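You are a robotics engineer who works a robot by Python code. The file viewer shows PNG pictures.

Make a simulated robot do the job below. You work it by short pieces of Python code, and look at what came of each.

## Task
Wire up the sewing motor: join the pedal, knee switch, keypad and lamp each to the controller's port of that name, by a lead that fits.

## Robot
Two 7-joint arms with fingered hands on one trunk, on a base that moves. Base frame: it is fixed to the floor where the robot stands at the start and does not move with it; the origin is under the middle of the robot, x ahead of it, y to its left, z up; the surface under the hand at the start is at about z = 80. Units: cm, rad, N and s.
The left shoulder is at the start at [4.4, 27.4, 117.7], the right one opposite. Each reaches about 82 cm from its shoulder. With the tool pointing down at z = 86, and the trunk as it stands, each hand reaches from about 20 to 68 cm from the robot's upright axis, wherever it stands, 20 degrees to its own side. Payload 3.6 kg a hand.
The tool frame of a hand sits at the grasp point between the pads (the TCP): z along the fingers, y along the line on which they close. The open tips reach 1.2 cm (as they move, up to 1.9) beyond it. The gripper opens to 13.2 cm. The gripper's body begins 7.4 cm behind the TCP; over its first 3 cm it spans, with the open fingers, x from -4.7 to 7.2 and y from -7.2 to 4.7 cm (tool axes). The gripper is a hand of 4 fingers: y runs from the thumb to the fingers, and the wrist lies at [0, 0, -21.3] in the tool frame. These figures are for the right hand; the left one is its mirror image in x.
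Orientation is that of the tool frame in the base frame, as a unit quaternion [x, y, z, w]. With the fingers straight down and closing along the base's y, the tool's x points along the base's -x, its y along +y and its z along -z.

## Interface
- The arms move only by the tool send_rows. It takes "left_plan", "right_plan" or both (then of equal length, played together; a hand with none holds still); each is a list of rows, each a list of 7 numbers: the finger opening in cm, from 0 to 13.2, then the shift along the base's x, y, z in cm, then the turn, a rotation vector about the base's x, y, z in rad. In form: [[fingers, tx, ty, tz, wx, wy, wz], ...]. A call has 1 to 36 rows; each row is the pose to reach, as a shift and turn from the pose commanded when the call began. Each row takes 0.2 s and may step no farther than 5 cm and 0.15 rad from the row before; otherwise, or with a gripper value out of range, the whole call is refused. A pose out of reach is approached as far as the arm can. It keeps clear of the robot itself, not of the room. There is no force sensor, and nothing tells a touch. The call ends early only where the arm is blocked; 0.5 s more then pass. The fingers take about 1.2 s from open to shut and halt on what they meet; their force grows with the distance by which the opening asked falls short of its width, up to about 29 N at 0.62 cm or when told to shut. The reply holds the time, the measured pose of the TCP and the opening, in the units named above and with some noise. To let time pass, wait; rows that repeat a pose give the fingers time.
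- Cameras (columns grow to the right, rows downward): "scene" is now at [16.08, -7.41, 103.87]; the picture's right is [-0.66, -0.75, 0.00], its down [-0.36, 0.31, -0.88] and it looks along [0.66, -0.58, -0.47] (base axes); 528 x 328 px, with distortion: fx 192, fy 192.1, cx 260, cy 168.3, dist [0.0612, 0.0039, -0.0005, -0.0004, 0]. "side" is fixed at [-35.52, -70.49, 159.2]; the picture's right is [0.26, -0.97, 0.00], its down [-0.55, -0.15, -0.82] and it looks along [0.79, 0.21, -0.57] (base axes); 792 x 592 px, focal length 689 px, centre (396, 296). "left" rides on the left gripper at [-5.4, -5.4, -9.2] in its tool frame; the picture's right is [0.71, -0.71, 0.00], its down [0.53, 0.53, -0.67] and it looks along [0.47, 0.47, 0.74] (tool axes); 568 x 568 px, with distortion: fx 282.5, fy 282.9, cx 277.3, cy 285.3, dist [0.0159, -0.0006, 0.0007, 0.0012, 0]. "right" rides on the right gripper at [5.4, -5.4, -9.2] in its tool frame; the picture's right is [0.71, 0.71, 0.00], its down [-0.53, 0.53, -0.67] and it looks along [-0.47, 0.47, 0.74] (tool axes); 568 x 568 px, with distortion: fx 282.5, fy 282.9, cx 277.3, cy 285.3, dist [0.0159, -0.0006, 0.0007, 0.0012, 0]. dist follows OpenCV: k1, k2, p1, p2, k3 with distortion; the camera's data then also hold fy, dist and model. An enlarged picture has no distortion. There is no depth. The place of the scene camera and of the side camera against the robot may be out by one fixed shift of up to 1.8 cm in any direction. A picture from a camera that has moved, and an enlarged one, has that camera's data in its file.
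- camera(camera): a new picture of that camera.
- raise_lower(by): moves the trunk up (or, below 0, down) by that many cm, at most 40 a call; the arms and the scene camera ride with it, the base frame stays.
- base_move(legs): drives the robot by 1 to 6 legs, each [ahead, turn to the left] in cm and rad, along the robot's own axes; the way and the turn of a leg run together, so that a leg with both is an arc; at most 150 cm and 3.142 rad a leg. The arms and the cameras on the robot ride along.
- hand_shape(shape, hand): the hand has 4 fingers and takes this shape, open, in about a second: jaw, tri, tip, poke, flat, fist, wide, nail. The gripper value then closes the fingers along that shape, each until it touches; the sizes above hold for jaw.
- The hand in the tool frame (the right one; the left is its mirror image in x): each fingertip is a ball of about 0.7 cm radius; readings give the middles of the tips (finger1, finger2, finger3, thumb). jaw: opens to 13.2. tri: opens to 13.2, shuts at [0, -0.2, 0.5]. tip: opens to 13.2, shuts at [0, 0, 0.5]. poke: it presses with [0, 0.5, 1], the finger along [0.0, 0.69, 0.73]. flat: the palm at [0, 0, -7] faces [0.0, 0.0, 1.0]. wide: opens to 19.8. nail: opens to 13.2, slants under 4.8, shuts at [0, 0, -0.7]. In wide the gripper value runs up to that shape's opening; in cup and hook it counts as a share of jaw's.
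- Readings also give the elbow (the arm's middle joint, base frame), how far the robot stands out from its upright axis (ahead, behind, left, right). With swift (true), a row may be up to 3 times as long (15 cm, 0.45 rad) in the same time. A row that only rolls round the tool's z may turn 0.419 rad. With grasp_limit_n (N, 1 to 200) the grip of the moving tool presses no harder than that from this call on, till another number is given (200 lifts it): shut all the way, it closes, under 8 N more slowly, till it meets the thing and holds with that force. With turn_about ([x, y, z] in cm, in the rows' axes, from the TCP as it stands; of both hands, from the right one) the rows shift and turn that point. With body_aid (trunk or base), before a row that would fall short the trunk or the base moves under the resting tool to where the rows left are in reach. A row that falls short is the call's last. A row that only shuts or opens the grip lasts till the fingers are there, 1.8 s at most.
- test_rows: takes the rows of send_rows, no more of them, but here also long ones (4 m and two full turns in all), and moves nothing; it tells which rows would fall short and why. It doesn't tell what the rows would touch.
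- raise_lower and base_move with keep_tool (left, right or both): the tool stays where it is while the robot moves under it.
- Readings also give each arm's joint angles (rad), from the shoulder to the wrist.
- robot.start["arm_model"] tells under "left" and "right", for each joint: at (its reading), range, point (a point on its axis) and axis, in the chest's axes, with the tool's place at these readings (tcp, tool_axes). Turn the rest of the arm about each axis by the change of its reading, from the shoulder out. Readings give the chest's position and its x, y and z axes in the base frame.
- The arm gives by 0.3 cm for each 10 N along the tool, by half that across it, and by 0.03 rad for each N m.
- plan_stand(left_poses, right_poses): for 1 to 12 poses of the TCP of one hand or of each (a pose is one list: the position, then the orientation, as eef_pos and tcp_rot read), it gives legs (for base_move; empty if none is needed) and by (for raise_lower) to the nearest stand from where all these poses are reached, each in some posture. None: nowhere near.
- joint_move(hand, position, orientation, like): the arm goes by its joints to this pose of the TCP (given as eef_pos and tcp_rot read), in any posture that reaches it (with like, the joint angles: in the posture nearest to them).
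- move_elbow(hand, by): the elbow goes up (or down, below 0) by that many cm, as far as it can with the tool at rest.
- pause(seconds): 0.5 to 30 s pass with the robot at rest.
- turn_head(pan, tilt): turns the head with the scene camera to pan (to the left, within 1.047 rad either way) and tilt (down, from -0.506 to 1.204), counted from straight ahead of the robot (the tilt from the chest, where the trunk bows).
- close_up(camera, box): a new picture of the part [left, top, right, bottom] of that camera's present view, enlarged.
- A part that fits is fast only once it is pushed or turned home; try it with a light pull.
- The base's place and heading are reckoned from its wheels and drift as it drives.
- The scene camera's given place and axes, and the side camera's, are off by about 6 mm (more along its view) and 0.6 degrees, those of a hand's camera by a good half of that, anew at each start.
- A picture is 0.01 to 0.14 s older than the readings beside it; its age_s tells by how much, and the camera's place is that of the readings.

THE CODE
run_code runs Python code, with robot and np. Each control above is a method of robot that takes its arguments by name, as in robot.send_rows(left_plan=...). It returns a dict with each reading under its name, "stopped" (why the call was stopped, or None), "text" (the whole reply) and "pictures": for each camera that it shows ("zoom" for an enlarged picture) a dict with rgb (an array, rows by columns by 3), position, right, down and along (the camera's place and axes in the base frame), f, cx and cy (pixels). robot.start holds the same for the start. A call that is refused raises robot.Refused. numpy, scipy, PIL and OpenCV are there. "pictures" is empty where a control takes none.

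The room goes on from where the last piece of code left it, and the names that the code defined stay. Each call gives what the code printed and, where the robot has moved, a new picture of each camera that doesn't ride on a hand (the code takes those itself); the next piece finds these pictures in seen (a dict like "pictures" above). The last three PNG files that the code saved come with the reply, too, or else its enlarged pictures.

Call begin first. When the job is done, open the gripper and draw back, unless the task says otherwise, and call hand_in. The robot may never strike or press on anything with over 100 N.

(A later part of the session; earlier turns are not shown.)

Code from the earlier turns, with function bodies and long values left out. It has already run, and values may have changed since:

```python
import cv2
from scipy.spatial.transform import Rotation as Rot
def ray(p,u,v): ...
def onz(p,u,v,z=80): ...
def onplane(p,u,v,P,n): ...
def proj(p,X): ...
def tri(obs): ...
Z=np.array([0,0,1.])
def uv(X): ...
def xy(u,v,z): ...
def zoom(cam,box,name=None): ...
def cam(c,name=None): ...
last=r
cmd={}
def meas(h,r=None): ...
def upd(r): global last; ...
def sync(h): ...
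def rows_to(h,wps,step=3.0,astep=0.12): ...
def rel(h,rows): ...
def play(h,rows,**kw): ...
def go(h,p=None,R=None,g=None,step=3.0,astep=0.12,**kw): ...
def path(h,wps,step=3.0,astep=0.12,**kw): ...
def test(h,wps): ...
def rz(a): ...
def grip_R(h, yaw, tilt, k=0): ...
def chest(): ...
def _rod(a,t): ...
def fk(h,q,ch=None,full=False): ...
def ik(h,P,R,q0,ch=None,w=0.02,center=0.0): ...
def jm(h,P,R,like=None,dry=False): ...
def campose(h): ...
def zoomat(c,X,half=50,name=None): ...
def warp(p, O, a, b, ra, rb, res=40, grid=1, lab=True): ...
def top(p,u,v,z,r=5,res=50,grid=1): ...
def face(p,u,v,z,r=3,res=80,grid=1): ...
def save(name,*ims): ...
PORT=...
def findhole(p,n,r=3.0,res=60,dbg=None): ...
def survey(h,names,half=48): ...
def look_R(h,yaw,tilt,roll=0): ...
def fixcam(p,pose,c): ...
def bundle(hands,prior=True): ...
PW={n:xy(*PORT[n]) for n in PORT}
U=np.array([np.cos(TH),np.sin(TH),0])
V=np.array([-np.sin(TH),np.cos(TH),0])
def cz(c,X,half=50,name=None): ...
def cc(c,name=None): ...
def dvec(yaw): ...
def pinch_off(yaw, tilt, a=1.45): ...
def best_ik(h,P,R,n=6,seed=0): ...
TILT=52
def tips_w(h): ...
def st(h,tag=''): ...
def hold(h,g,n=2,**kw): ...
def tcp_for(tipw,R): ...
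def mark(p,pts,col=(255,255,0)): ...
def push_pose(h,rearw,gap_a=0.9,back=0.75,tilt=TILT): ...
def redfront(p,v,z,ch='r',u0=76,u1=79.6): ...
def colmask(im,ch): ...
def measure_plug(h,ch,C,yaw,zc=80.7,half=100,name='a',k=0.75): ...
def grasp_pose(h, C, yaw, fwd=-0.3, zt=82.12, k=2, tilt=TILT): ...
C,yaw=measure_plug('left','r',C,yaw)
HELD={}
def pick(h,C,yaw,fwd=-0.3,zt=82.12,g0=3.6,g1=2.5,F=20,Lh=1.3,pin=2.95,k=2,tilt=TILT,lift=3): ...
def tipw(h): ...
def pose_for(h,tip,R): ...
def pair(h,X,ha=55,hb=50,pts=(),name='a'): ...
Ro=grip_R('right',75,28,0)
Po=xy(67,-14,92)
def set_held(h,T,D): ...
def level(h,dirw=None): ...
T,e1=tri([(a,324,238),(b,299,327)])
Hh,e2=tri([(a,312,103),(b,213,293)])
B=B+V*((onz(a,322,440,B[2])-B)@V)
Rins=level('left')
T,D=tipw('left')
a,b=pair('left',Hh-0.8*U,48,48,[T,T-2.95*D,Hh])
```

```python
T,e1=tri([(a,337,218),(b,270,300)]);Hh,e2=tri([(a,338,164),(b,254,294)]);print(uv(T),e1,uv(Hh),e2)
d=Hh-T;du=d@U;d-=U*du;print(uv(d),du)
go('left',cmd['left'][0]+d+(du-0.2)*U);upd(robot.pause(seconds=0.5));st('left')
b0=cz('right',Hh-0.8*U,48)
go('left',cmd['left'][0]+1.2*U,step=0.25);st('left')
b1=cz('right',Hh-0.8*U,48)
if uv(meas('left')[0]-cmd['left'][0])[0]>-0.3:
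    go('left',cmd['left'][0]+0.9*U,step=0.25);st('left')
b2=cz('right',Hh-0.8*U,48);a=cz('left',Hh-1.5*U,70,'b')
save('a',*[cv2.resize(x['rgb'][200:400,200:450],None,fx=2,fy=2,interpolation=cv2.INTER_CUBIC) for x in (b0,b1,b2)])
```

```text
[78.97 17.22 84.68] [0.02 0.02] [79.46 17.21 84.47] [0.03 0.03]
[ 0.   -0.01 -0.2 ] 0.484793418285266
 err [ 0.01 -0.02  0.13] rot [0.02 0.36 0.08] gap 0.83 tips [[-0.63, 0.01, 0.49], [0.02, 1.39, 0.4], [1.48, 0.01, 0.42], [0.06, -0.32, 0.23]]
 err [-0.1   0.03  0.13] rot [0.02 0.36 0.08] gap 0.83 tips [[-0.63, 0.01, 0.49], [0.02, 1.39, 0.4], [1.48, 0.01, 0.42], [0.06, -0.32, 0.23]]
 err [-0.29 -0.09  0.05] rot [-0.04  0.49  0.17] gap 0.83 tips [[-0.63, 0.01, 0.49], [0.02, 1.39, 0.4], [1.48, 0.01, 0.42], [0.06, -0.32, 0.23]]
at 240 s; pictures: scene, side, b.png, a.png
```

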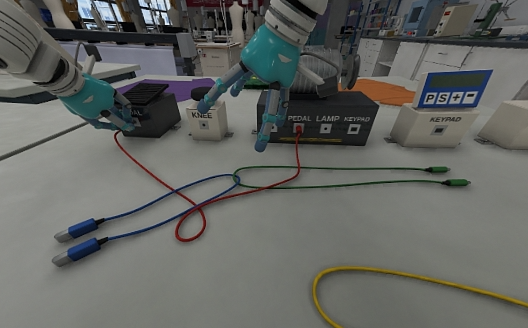

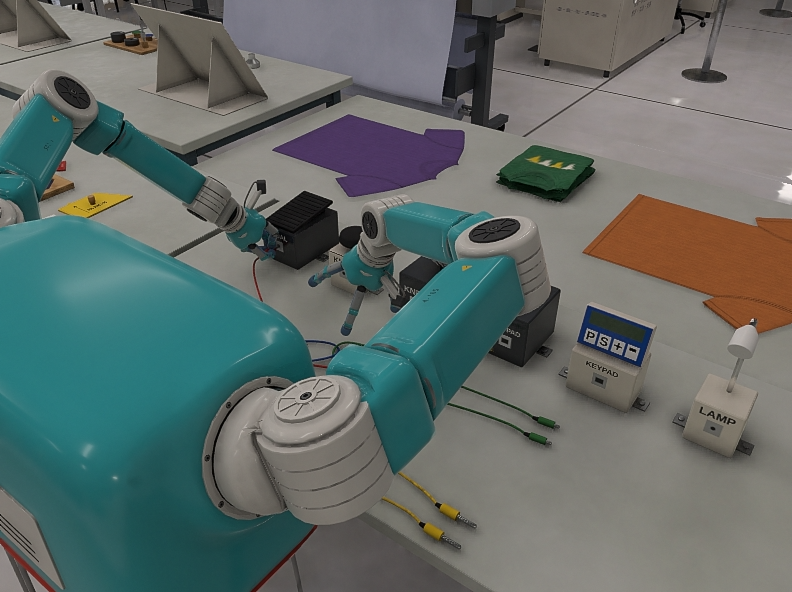

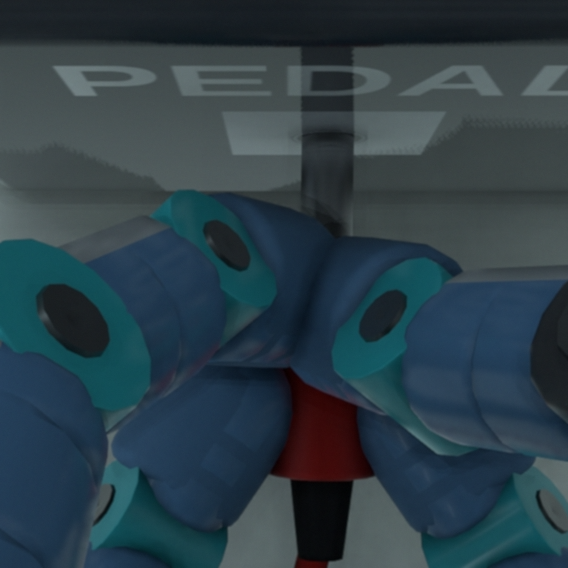

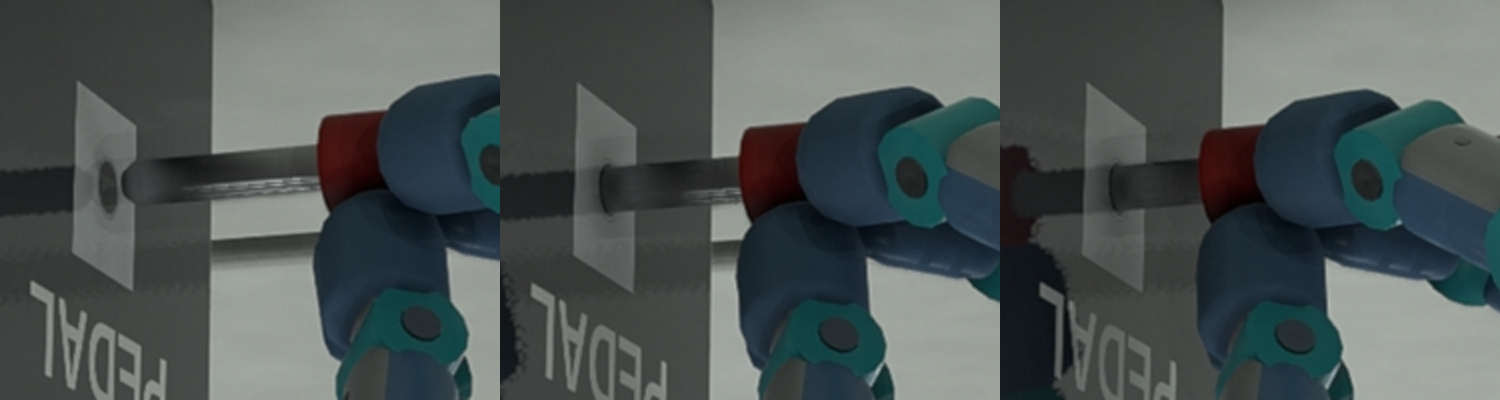

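```python
go('left',cmd['left'][0]+0.45*U,step=0.25);st('left')
go('left',cmd['left'][0]-0.35*U);st('left')
hold('left',2.7,3,grasp_limit_n=30);upd(robot.pause(seconds=0.6))
b=cz('right',Hh-1.6*U,48);fr=redfront(b,uv(Hh)[1],uv(Hh)[2],u1=79.4);print('front',fr)
rearw=Hh+U*(fr-0.2-2.6-uv(Hh)[0])-0.08*Z
Rp=grip_R('left',0,TILT,2);Pp=push_pose('left',rearw)-0.2*Z
go('left',cmd['left'][0]-1.5*U,step=0.7)
go('left',Pp-0.35*U,Rp,astep=0.06);hold('left',1.0,3);upd(robot.pause(seconds=0.8));st('left');print(tips_w('left'),uv(rearw))
b=cz('right',Hh-2.0*U,48);a=cz('left',Hh-3*U,80)
save('a',b['rgb'],a['rgb'])
```

```text
err [-0.53 -0.03  0.14] rot [-0.06  0.6   0.15] gap 0.83 tips [[-0.63, 0.01, 0.49], [0.02, 1.39, 0.4], [1.48, 0.01, 0.42], [0.06, -0.32, 0.23]]
 err [-0.18 -0.03  0.14] rot [-0.04  0.49  0.17] gap 0.83 tips [[-0.63, 0.01, 0.49], [0.02, 1.39, 0.4], [1.48, 0.01, 0.42], [0.06, -0.32, 0.23]]
front 78.49
 err [-0.08 -0.01  0.05] rot [-0.18  0.32  0.24] gap 0.9 tips [[-1.01, -0.01, 0.59], [0.04, 1.22, 0.59], [1.07, -0.01, 0.52], [-0.01, -1.04, 0.44]]
[[75.58 17.9  85.46]
 [74.58 18.02 84.19]
 [74.62 16.42 84.35]
 [75.48 16.47 85.57]] [75.69 17.21 84.39]
at 248 s; pictures: scene, side, a.png
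```

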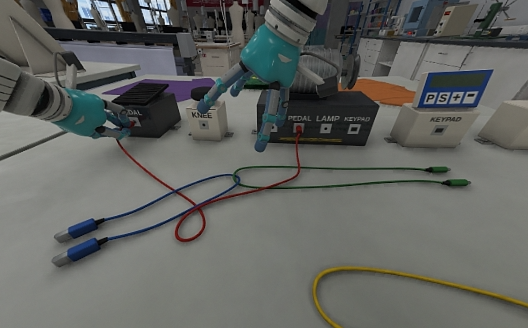

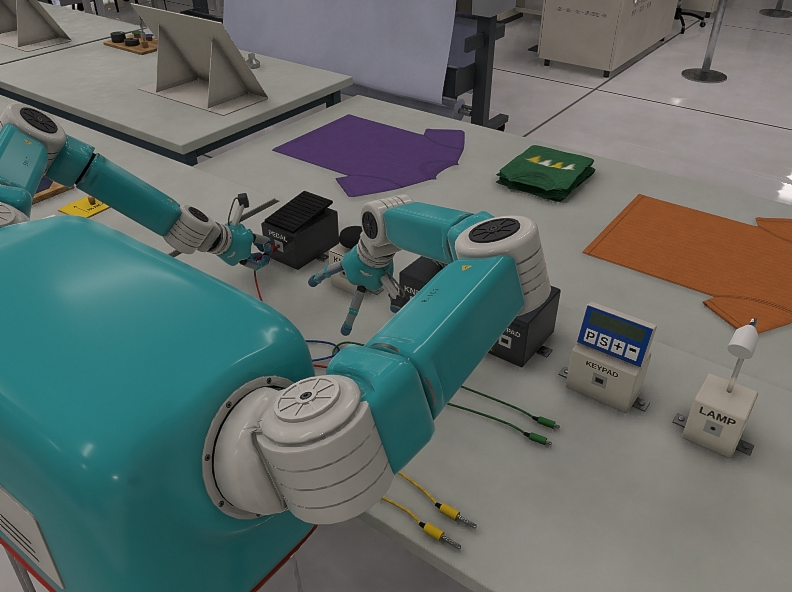

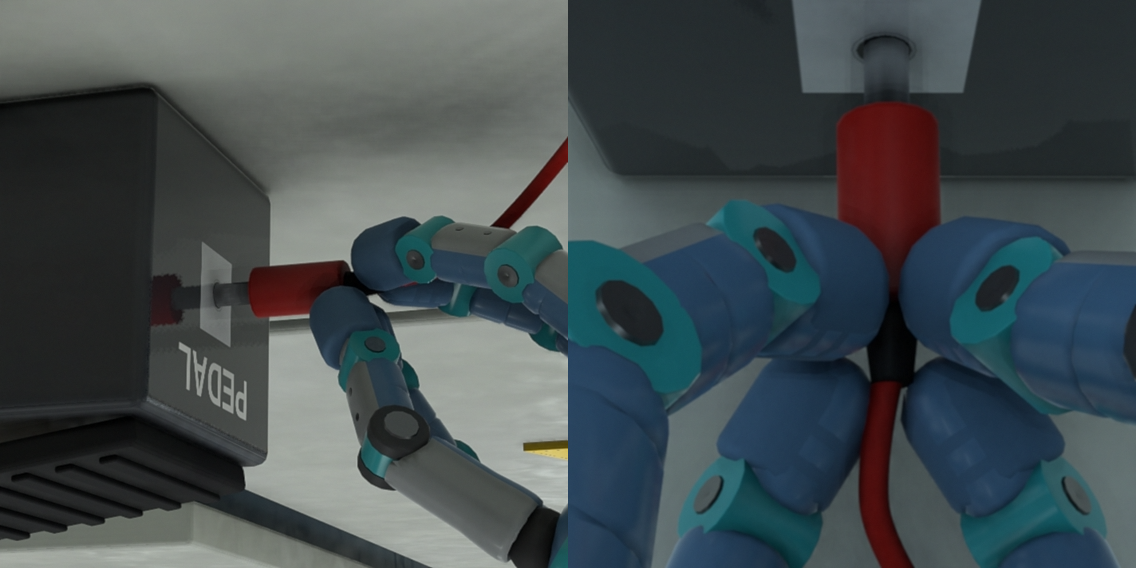

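```python
def push_steps(h,Hh,ch,steps,lim=-0.8,obs=None):
    o=obs or ('left' if h=='right' else 'right');ims=[]
    for s in steps:
        go(h,cmd[h][0]+s*U,step=0.3);upd(robot.pause(seconds=0.5));e=uv(meas(h)[0]-cmd[h][0])
        b=cz(o,Hh-1.6*U,48 if o!='scene' else 28);H,W=b['rgb'].shape[:2];ims.append(b['rgb'][H//2-110:H//2+110,W//2-170:W//2+170])
        print(s,'err',e,'u',round(uv(meas(h)[0])[0],2),'front',redfront(b,uv(Hh)[1],uv(Hh)[2],ch,u1=79.9))
        if e[0]<lim: break
    while len(ims)%4: ims.append(ims[-1]*0)
    save('a',np.vstack([np.hstack(ims[i:i+4]) for i in range(0,len(ims),4)]))
go('left',cmd['left'][0]+0.1*Z)
push_steps('left',Hh,'r',[0.6,0.35,0.3,0.3,0.3,0.25,0.2,0.2,0.15])
```

```text
0.6 err [-0.15 -0.01 -0.08] u 75.2 front 78.52
0.35 err [-0.26  0.03 -0.07] u 75.44 front 78.52
0.3 err [-0.35 -0.18  0.08] u 75.65 front 78.71
0.3 err [-0.66 -0.   -0.11] u 75.64 front 78.79
0.3 err [-0.43  0.06 -0.05] u 76.17 front 79.32
0.25 err [-0.49 -0.05 -0.13] u 76.36 front 79.55
0.2 err [-0.49  0.05 -0.1 ] u 76.56 front 79.68
0.2 err [-0.73 -0.04 -0.07] u 76.52 front 79.8
0.15 err [-0.84 -0.04 -0.11] u 76.56 front 79.81
at 259 s; pictures: scene, side, a.png
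```

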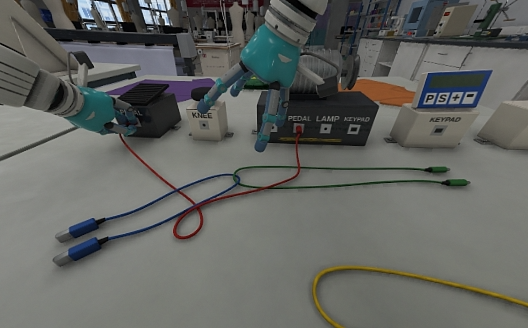

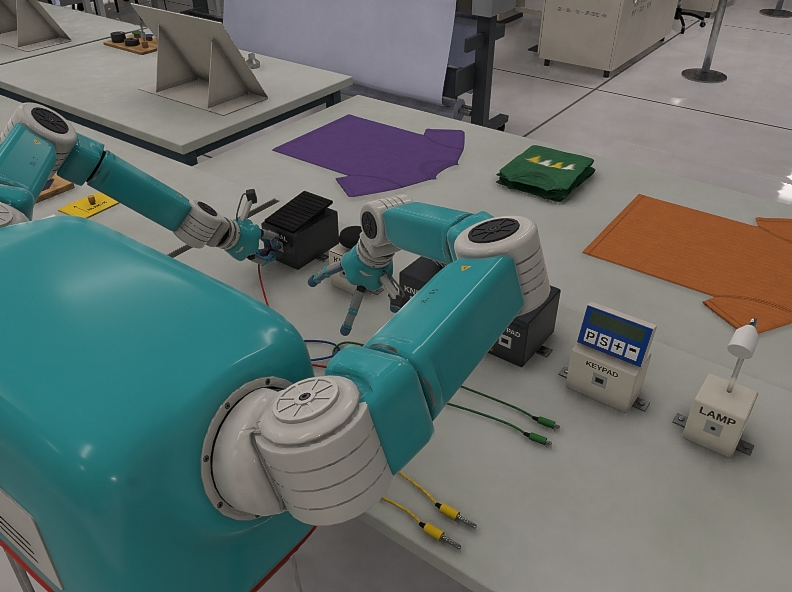

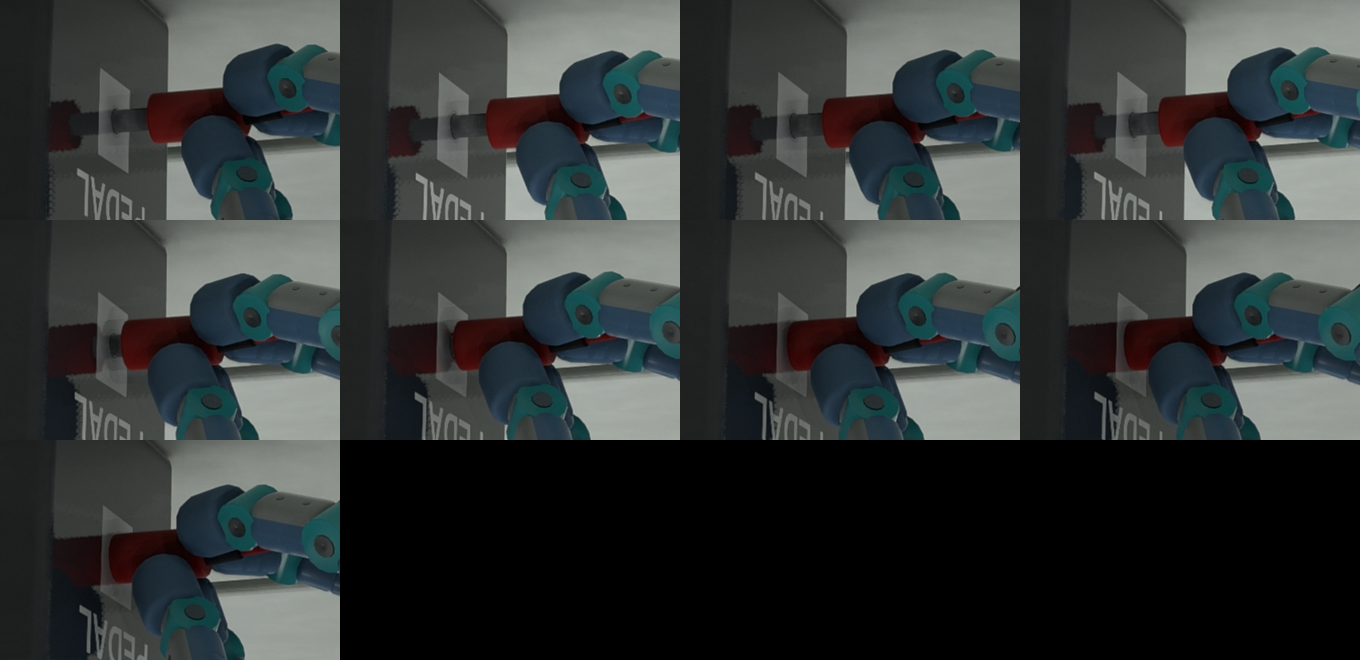

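```python
def finish(h,Hh,ch,back=1.15,obs=None):
    o=obs or ('left' if h=='right' else 'right');hf=48 if o!='scene' else 28
    go(h,cmd[h][0]-back*U,step=0.5)
    hold(h,0,3,grasp_limit_n=6)
    go(h,cmd[h][0]-0.35*U,step=0.15);st(h,'pull')
    b=cz(o,Hh-1.6*U,hf)
    go(h,cmd[h][0]+0.15*U)
    hold(h,3.6,3,grasp_limit_n=30);upd(robot.pause(seconds=0.5))
    go(h,cmd[h][0]-1.5*U+3*Z,step=1.5);go(h,cmd[h][0]-3*U+8*Z)
    b2=cz(o,Hh-1.6*U,hf);save('a',b['rgb'],b2['rgb'])
finish('left',Hh,'r')
go('right',xy(62,-30,100),grip_R('right',60,20,0))
go('left',xy(55,4,102),grip_R('left',30,30,2),13.2);upd(robot.pause(seconds=0.5))
p=cc('left');s=cc('scene')
save('b',p['rgb'],zoom('scene',[40,140,340,300])['rgb'])
```

```text
pull err [ 0.26 -0.02  0.06] rot [-0.32  0.    0.13] gap 0.19 tips [[-0.71, 0.03, 0.48], [0.01, 1.11, 0.62], [0.97, 0.07, 0.74], [0.06, -0.73, 0.37]]
at 270 s; pictures: scene, side, a.png, b.png
```

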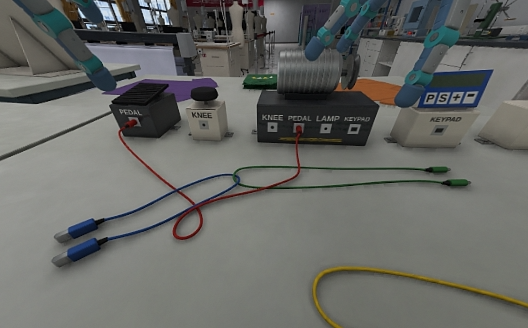

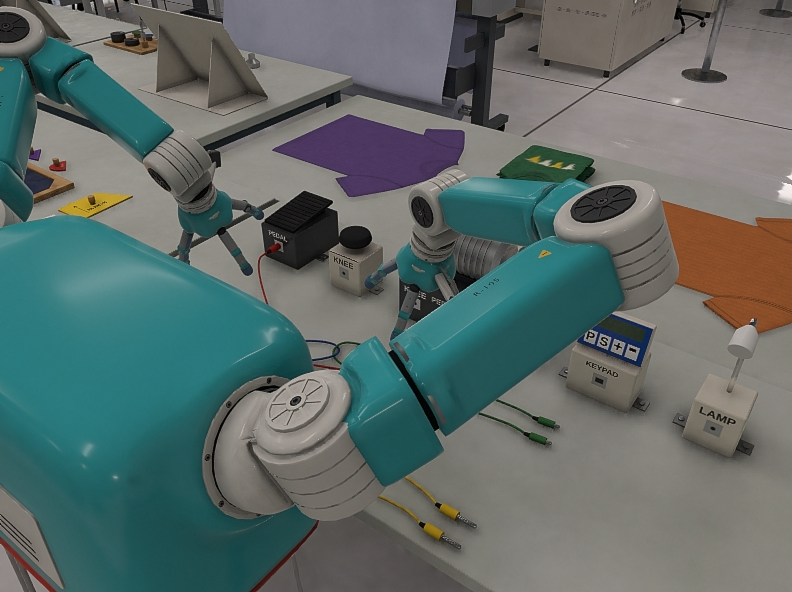

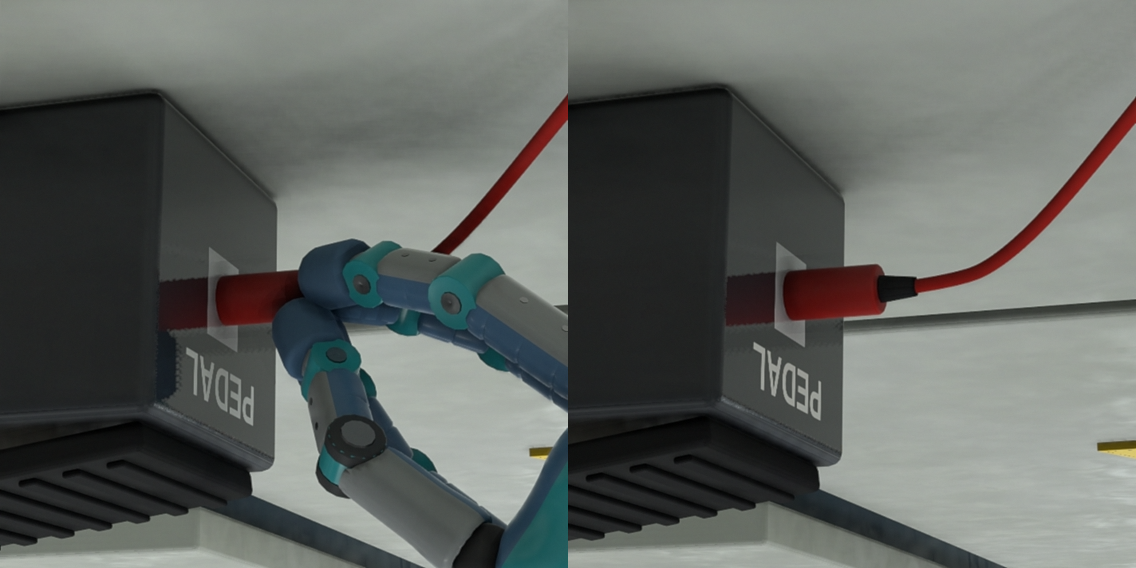

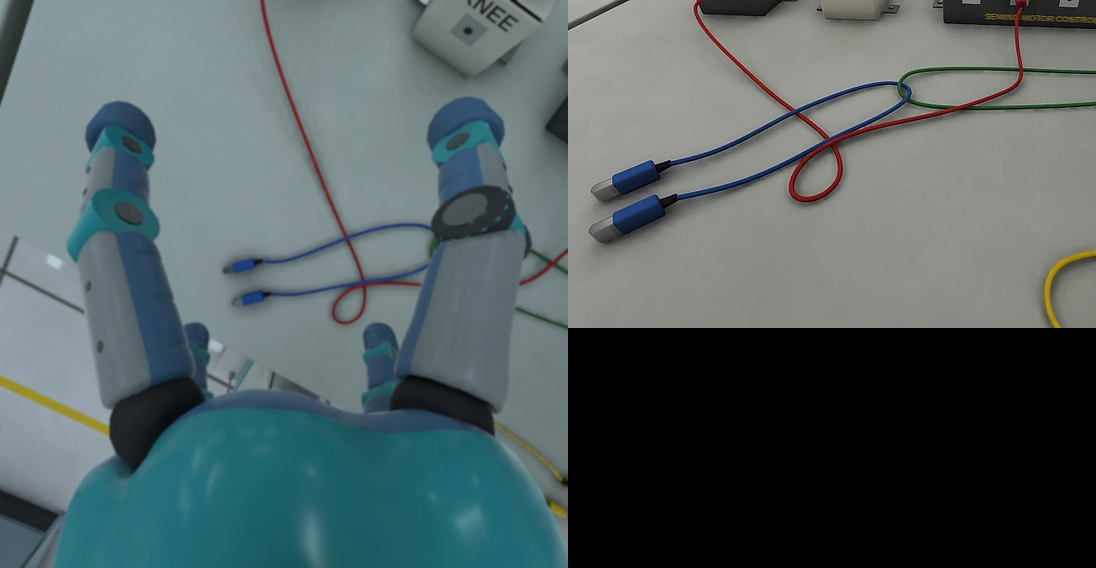

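```python
z1=cz('left',xy(54,-7,80.3),60)
Cb2,yb2=measure_plug('left','b',xy(45.5,3,80.6),125,zc=80.6,half=60,name='b')
Cb1,yb1=measure_plug('left','b',xy(48.5,5.5,80.6),125,zc=80.6,half=60,name=None)
save('a',z1['rgb'])
for h in ('right','left'):
  for k in (2,):
    P,R=grasp_pose(h,Cb2,yb2,k=k)
    for q,m in best_ik(h,P,R,8): print(h,k,q,round(m,2),'elbow',uv(fk(h,q,full=True)[2][3]))
P,R=grasp_pose('right',xy(76,-37,84.5),0);P[2]=85.7
for q,m in best_ik('right',P,R,8): print('ins',q,round(m,2),'elbow',uv(fk('right',q,full=True)[2][3]))
print(last['right_joint angles'],last['left_joint angles'])
```

```text
centre [47.23  3.67] yaw 134.4 len 2.65 wid 1.2
centre [50.24  6.56] yaw 134.7 len 2.66 wid 1.18
right 2 [ 1.33 -0.4  -1.37  0.34 -0.86  1.19 -2.48] 0.0 elbow [ 42.1  -29.84 105.19]
left 2 [ 1.5   0.56 -1.99  1.6   1.96 -1.65 -0.38] 0.35 elbow [ 51.63  11.88 114.59]
left 2 [ 1.63  0.48 -2.19  1.59 -1.03  1.5   2.69] 0.31 elbow [ 52.2    8.62 117.67]
ins [ 1.37  0.7  -1.71  1.69  0.37 -1.08 -2.09] 0.83 elbow [ 49.89 -60.57 112.8 ]
ins [ 0.44 -0.1  -0.17  1.66 -0.27 -1.19  2.66] 0.3 elbow [ 33.71 -45.36  87.93]
ins [ 1.42  0.69 -1.78  1.69 -2.76  1.06  1.1 ] 0.1 elbow [ 50.23 -59.99 113.92]
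[1.847, 0.897, -1.674, 1.881, 1.784, -0.916, -0.529] [2.03, 1.218, -1.841, 2.45, 1.344, -1.386, -1.763]
at 270 s; pictures: b.png, a.png
```

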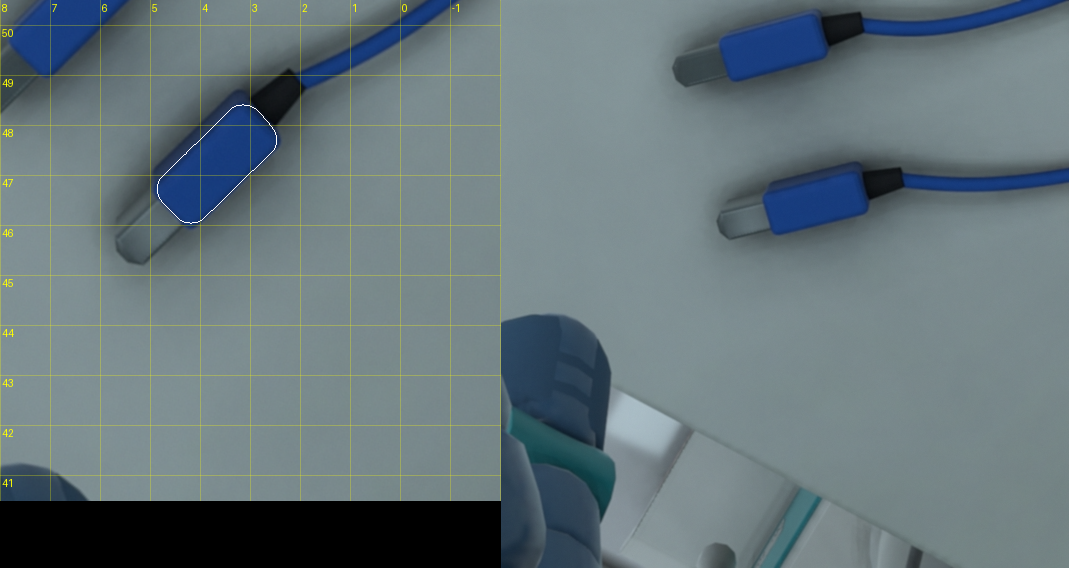

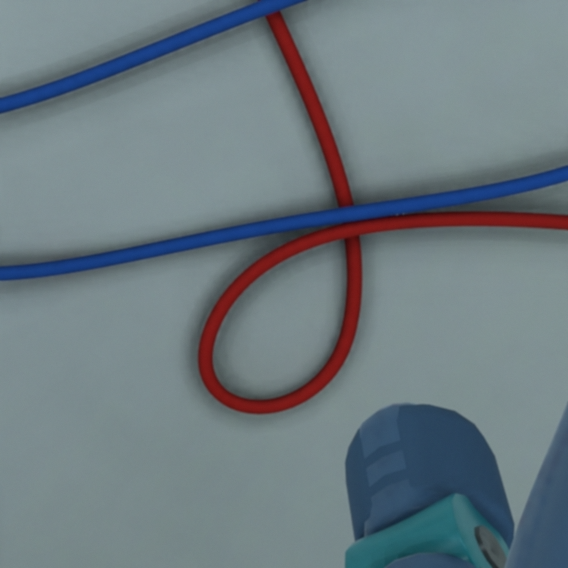

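```python
R=grip_R('left',-25,30,0)
print(ik('left',xy(42,12,90),R,np.array(last['left_joint angles'])))
upd(robot.turn_head(pan=0.9,tilt=0.7))
s=cz('scene',Cb2+[0,0,0.3],28)
go('right',xy(64,-40,92),grip_R('right',0,32,0));upd(robot.pause(seconds=0.5))
k=cz('right',PW['KEYPAD'],48)
save('a',cv2.resize(s['rgb'],None,fx=2,fy=2,interpolation=cv2.INTER_CUBIC));save('b',k['rgb'],face(k,*PORT['KEYPAD'],r=1.5,res=190,grid=0.5))
```

```text
(array([ 1.91,  2.09, -2.57,  2.51,  1.13, -0.5 , -0.45]), np.float64(4.272758302459512), np.float64(4.440892098500626e-16))
at 275 s; pictures: scene, side, a.png, b.png
```

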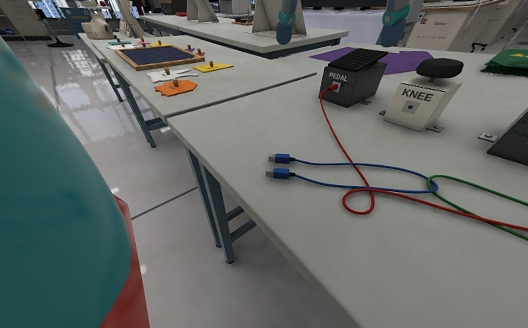

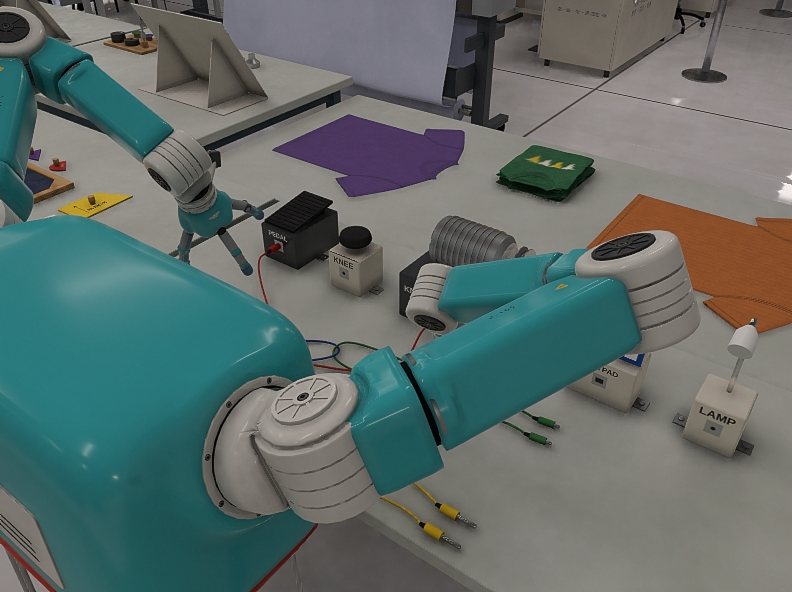

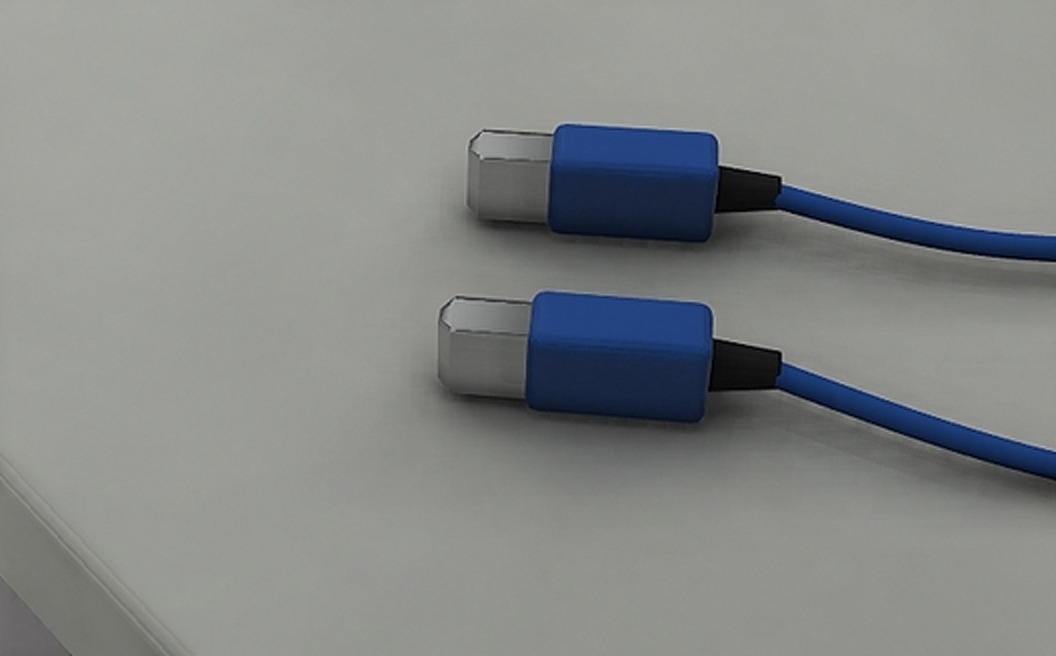

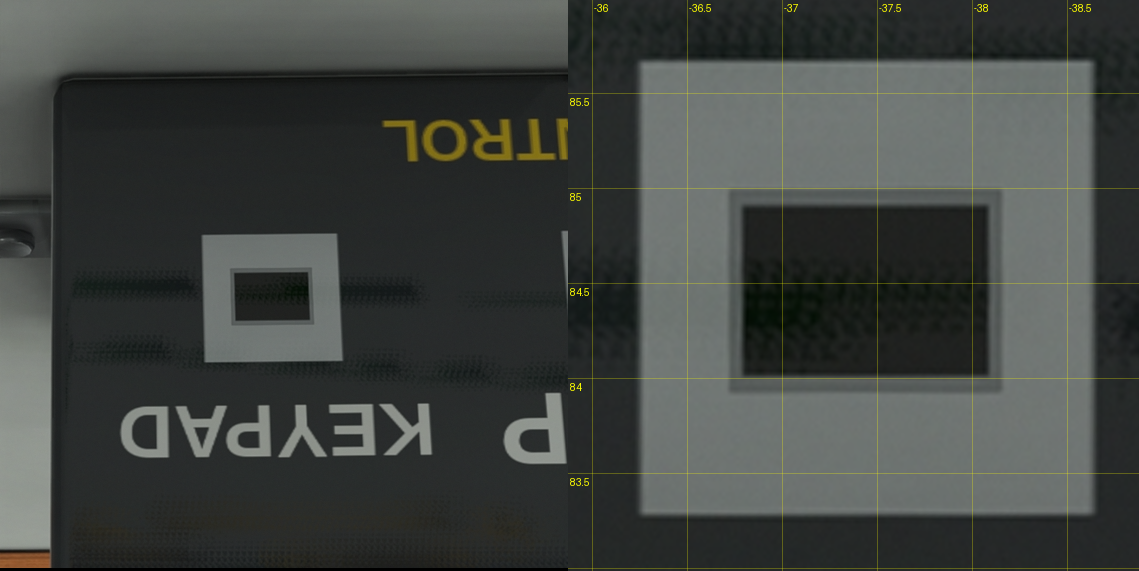

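```python
def tip_R(yaw,s=1,roll=0):
    d=dvec(yaw);x=s*d;z=-Z;R=Rot.from_matrix(np.array([x,np.cross(z,x),z]).T)
    return Rot.from_rotvec(d*np.radians(roll))*R
q0=np.array(last['left_joint angles'])
for s in (1,-1):
    q=q0.copy();print('s',s)
    seq=[(47.2,3.7,81.5,134,0),(50,0,100,160,0),(54,-10,118,220,0),(54,-22,120,270,0),(53,-30,95,300,0),(53,-30,82,300,0)]
    for i,(u,v,z,y,ro) in enumerate(seq):
        if i==0:
            c=best_ik('left',xy(u,v,z),tip_R(y,s,ro),8);print([(x.round(2).tolist(),round(m,2)) for x,m in c]);q=[x for x,m in c if x[4]>0 and x[5]<0][0]
        q,e,m=ik('left',xy(u,v,z),tip_R(y,s,ro),q,center=0.1,w=0.05);print(u,v,z,y,ro,q,round(e,2),round(m,2))
    for y in (270,300,330):
      for ro in (50,-50):
        q2,e,m=ik('left',xy(53,-30,82),tip_R(y,s,ro),q,center=0.1,w=0.05);print('   roll',y,ro,q2,round(e,2),round(m,2),'wrist',uv(fk('left',q2,full=True)[2][5]))
```

```text
s 1
[([1.04, 1.17, -1.43, 2.3, 1.16, -1.29, 2.18], np.float64(0.21)), ([1.12, 1.17, -1.53, 2.3, -1.97, 1.24, -0.94], np.float64(0.21))]
47.2 3.7 81.5 134 0 [ 1.02  1.17 -1.4   2.3   1.16 -1.31  2.17] 0.0 0.21
50 0 100 160 0 [ 1.62  1.23 -1.39  2.3   1.77 -1.41  2.61] 0.0 0.21
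54 -10 118 220 0 [ 2.78  0.72 -2.38  1.77  2.79 -1.19  3.  ] 0.0 0.0
54 -22 120 270 0 [ 2.4   0.07 -2.4   0.46  2.86 -2.01  3.  ] 18.21 0.0
53 -30 95 300 0 [ 1.61 -0.19 -2.13  0.03  2.86 -1.68  3.  ] 28.04 0.0
53 -30 82 300 0 [ 1.24 -0.21 -2.01  0.03  2.86 -1.28  3.  ] 24.89 0.0
   roll 270 50 [ 1.35 -0.39 -2.43  0.03  2.86 -0.84  3.  ] 25.53 0.0 wrist [ 64.81 -27.92  93.66]
   roll 270 -50 [ 1.37 -0.29 -2.27  0.03  2.86 -1.85  3.  ] 15.25 0.0 wrist [ 68.59 -23.73  95.44]
   roll 300 50 [ 0.64 -0.4  -1.14  1.24  2.64  1.99  1.66] 0.0 0.0 wrist [ 38.87 -38.16  95.68]
   roll 300 -50 [ 1.16 -0.16 -1.86  0.03  2.86 -1.66  3.  ] 20.48 0.0 wrist [ 68.75 -14.35  86.59]
   roll 330 50 [ 0.77 -0.4  -1.06  1.07  2.86  2.01  2.09] 5.85 0.0 wrist [ 43.86 -38.35  94.91]
   roll 330 -50 [ 0.88 -0.17 -1.32  0.03  2.86 -1.36  3.  ] 23.26 0.0 wrist [ 60.63 -10.63  74.63]
s -1
[([1.02, 1.17, -1.41, 2.3, -1.98, 1.31, 2.17], np.float64(0.21)), ([1.09, 1.17, -1.49, 2.3, 1.17, -1.26, -0.95], np.float64(0.21))]
47.2 3.7 81.5 134 0 [ 1.09  1.17 -1.49  2.3   1.17 -1.26 -0.95] 0.0 0.21
50 0 100 160 0 [ 1.61  1.23 -1.38  2.3   1.77 -1.42 -0.53] 0.0 0.21
54 -10 118 220 0 [ 2.12  0.94 -1.43  1.78  2.19 -1.62  0.42] 0.0 0.39
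54 -22 120 270 0 [ 2.23  0.58 -1.44  1.44  2.24 -1.63  1.34] 0.0 0.38
53 -30 95 300 0 [ 1.89  0.22 -1.6   1.5   1.87 -1.24  2.1 ] 0.0 0.62
53 -30 82 300 0 [ 1.59  0.09 -1.66  1.38  1.58 -1.18  2.12] 0.0 0.49
   roll 270 50 [ 1.52 -0.1  -1.85  1.67  0.62 -1.64  2.32] 0.0 0.3 wrist [ 36.7  -30.    95.69]
   roll 270 -50 [ 1.4  -0.28 -1.52  0.19  2.17 -1.81  0.74] 2.54 0.12 wrist [ 66.9  -27.84  97.38]
   roll 300 50 [ 1.61 -0.33 -1.84  1.25  1.04 -1.73  2.54] 0.0 0.07 wrist [ 38.88 -38.15  95.69]
   roll 300 -50 [ 1.2   0.04 -1.21  0.75  2.03 -1.51  1.32] 0.0 0.45 wrist [ 67.13 -21.84  95.68]
   roll 330 50 [ 1.39 -0.4  -1.57  0.88  0.93 -1.98  2.6 ] 1.89 0.0 wrist [ 44.41 -41.76  96.96]
   roll 330 -50 [ 1.03  0.34 -1.2   1.35  1.86 -1.01  1.92] 0.0 0.74 wrist [ 61.16 -15.87  95.68]
at 275 s; pictures: none, as the robot has not moved
```

```python
go('right',xy(60,-45,100),grip_R('right',0,20,0));go('right',xy(58,-66,104),grip_R('right',30,15,0))
go('left',xy(50,4,98),tip_R(134.4,-1))
upd(robot.hand_shape(shape='tip',hand='left'));cmd['left'][2]=13.2
go('left',xy(47.3,3.7,87),g=6);upd(robot.pause(seconds=1.0))
Cb2,yb2=measure_plug('left','b',Cb2,134,zc=80.8,half=90,name='b')
p=cc('left','a')
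```

```text
centre [47.34  3.56] yaw 134.3 len 2.65 wid 1.23
at 284 s; pictures: scene, side, b.png, a.png
```

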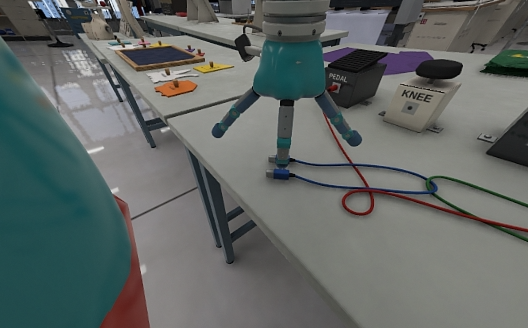

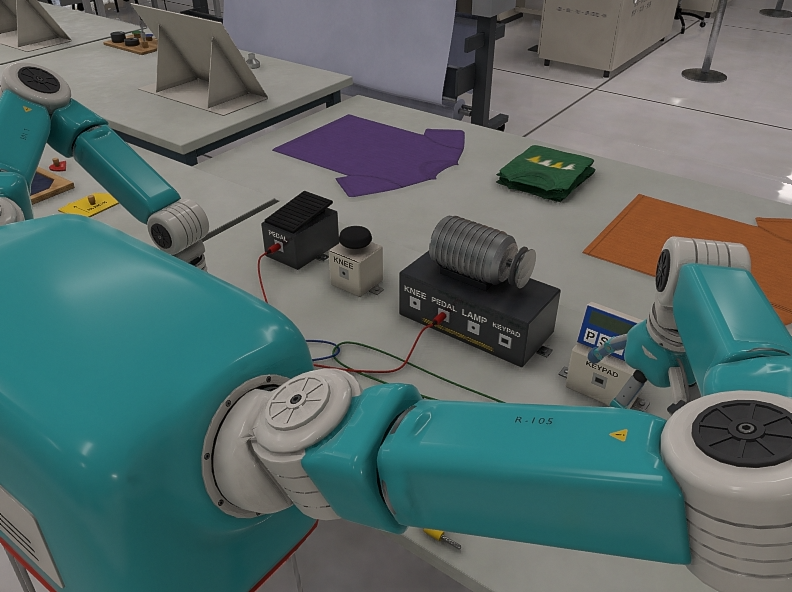

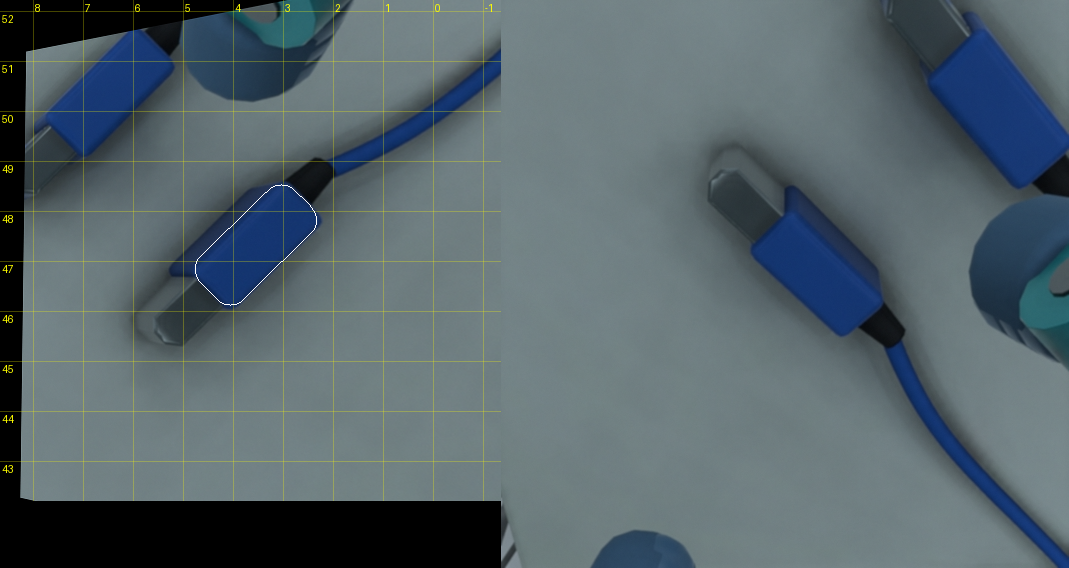

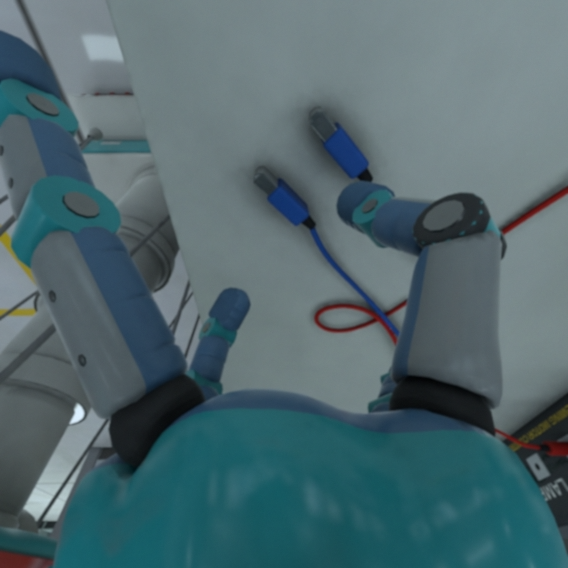

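```python
Cb2,yb2=measure_plug('left','b',Cb2,134,zc=81.58,half=90,name=None)
Cb2[2]=80.8
R=tip_R(yb2,-1)
go('left',Cb2+[0,0,4],R,2.8);upd(robot.pause(seconds=1.0))
e=(meas('left')[0]-cmd['left'][0])*[1,1,0]
go('left',Cb2+[0,0,0.65]-0.7*e,step=0.8);upd(robot.pause(seconds=0.5));st('left')
a=cz('left',Cb2,80)
hold('left',0,4,grasp_limit_n=12);st('left')
b=cz('left',Cb2,80)
Pm,Rm=meas('left');body_t=Rm.inv().apply(Cb2-Pm);print(body_t)
go('left',cmd['left'][0]+[0,0,3],step=0.8)
go('left',xy(49,2,92),tip_R(145,-1),step=1.5);st('left')
c=cz('left',meas('left')[0],80)
save('a',a['rgb'],b['rgb'],c['rgb'])
upd(robot.turn_head(pan=0.2,tilt=0.5))
```

```text
centre [47.32  3.94] yaw 134.3 len 2.52 wid 1.17
 err [-0.25  0.02 -0.06] rot [ 0.03 -0.16  0.31] gap 2.79 tips [[-9.36, 0.08, -0.77], [0.05, 2.15, 0.51], [9.21, 0.02, -0.61], [-0.02, -2.03, 0.56]]
 err [-0.19  0.02 -0.1 ] rot [ 0.03 -0.16  0.31] gap 0.91 tips [[-8.6, -0.02, -0.15], [0.02, 1.08, 0.55], [8.55, 0.06, -0.13], [0.0, -0.9, 0.53]]
[ 0.02 -0.07  0.55]
 err [-0.21  0.02  0.25] rot [-0.   -0.    0.29] gap 0.91 tips [[-7.56, 0.05, 0.38], [0.02, 1.08, 0.55], [8.51, 0.07, -0.08], [0.0, -0.9, 0.53]]
at 294 s; pictures: scene, side, a.png
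```

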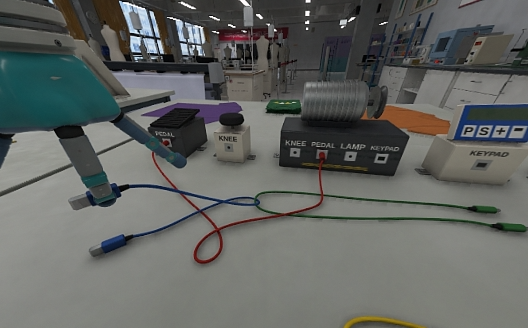

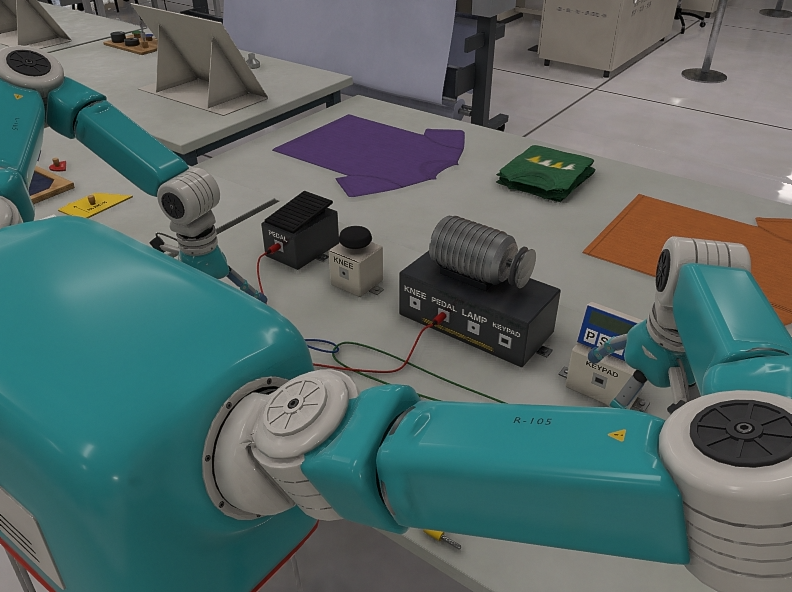

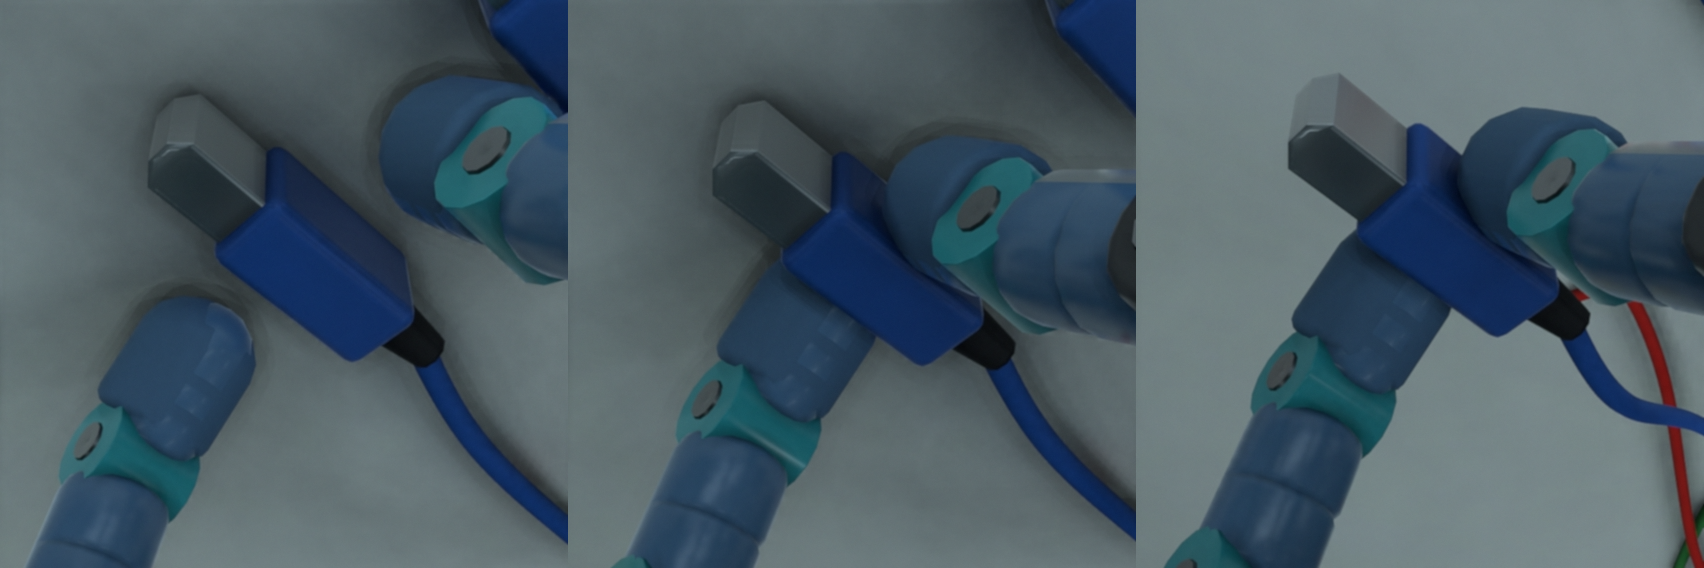

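```python
ims=[]
for (u,v,z,y) in [(54,-8,101,195),(56,-20,104,250),(57,-30,107,280)]:
    go('left',xy(u,v,z),tip_R(y,-1),step=1.5,astep=0.1);ims.append(cam('scene')['rgb'])
save('a',*ims);st('left');print(last['left_joint angles']);p=cc('left','b')
```

```text
err [ 0.05 -0.06  0.04] rot [-0.1  -0.23  0.34] gap 0.91 tips [[-7.56, 0.05, 0.38], [0.02, 1.08, 0.55], [8.51, 0.07, -0.08], [0.0, -0.9, 0.53]]
[2.239, 0.267, -1.766, 1.272, 2.335, -1.297, 1.424]
at 302 s; pictures: scene, side, a.png, b.png
```

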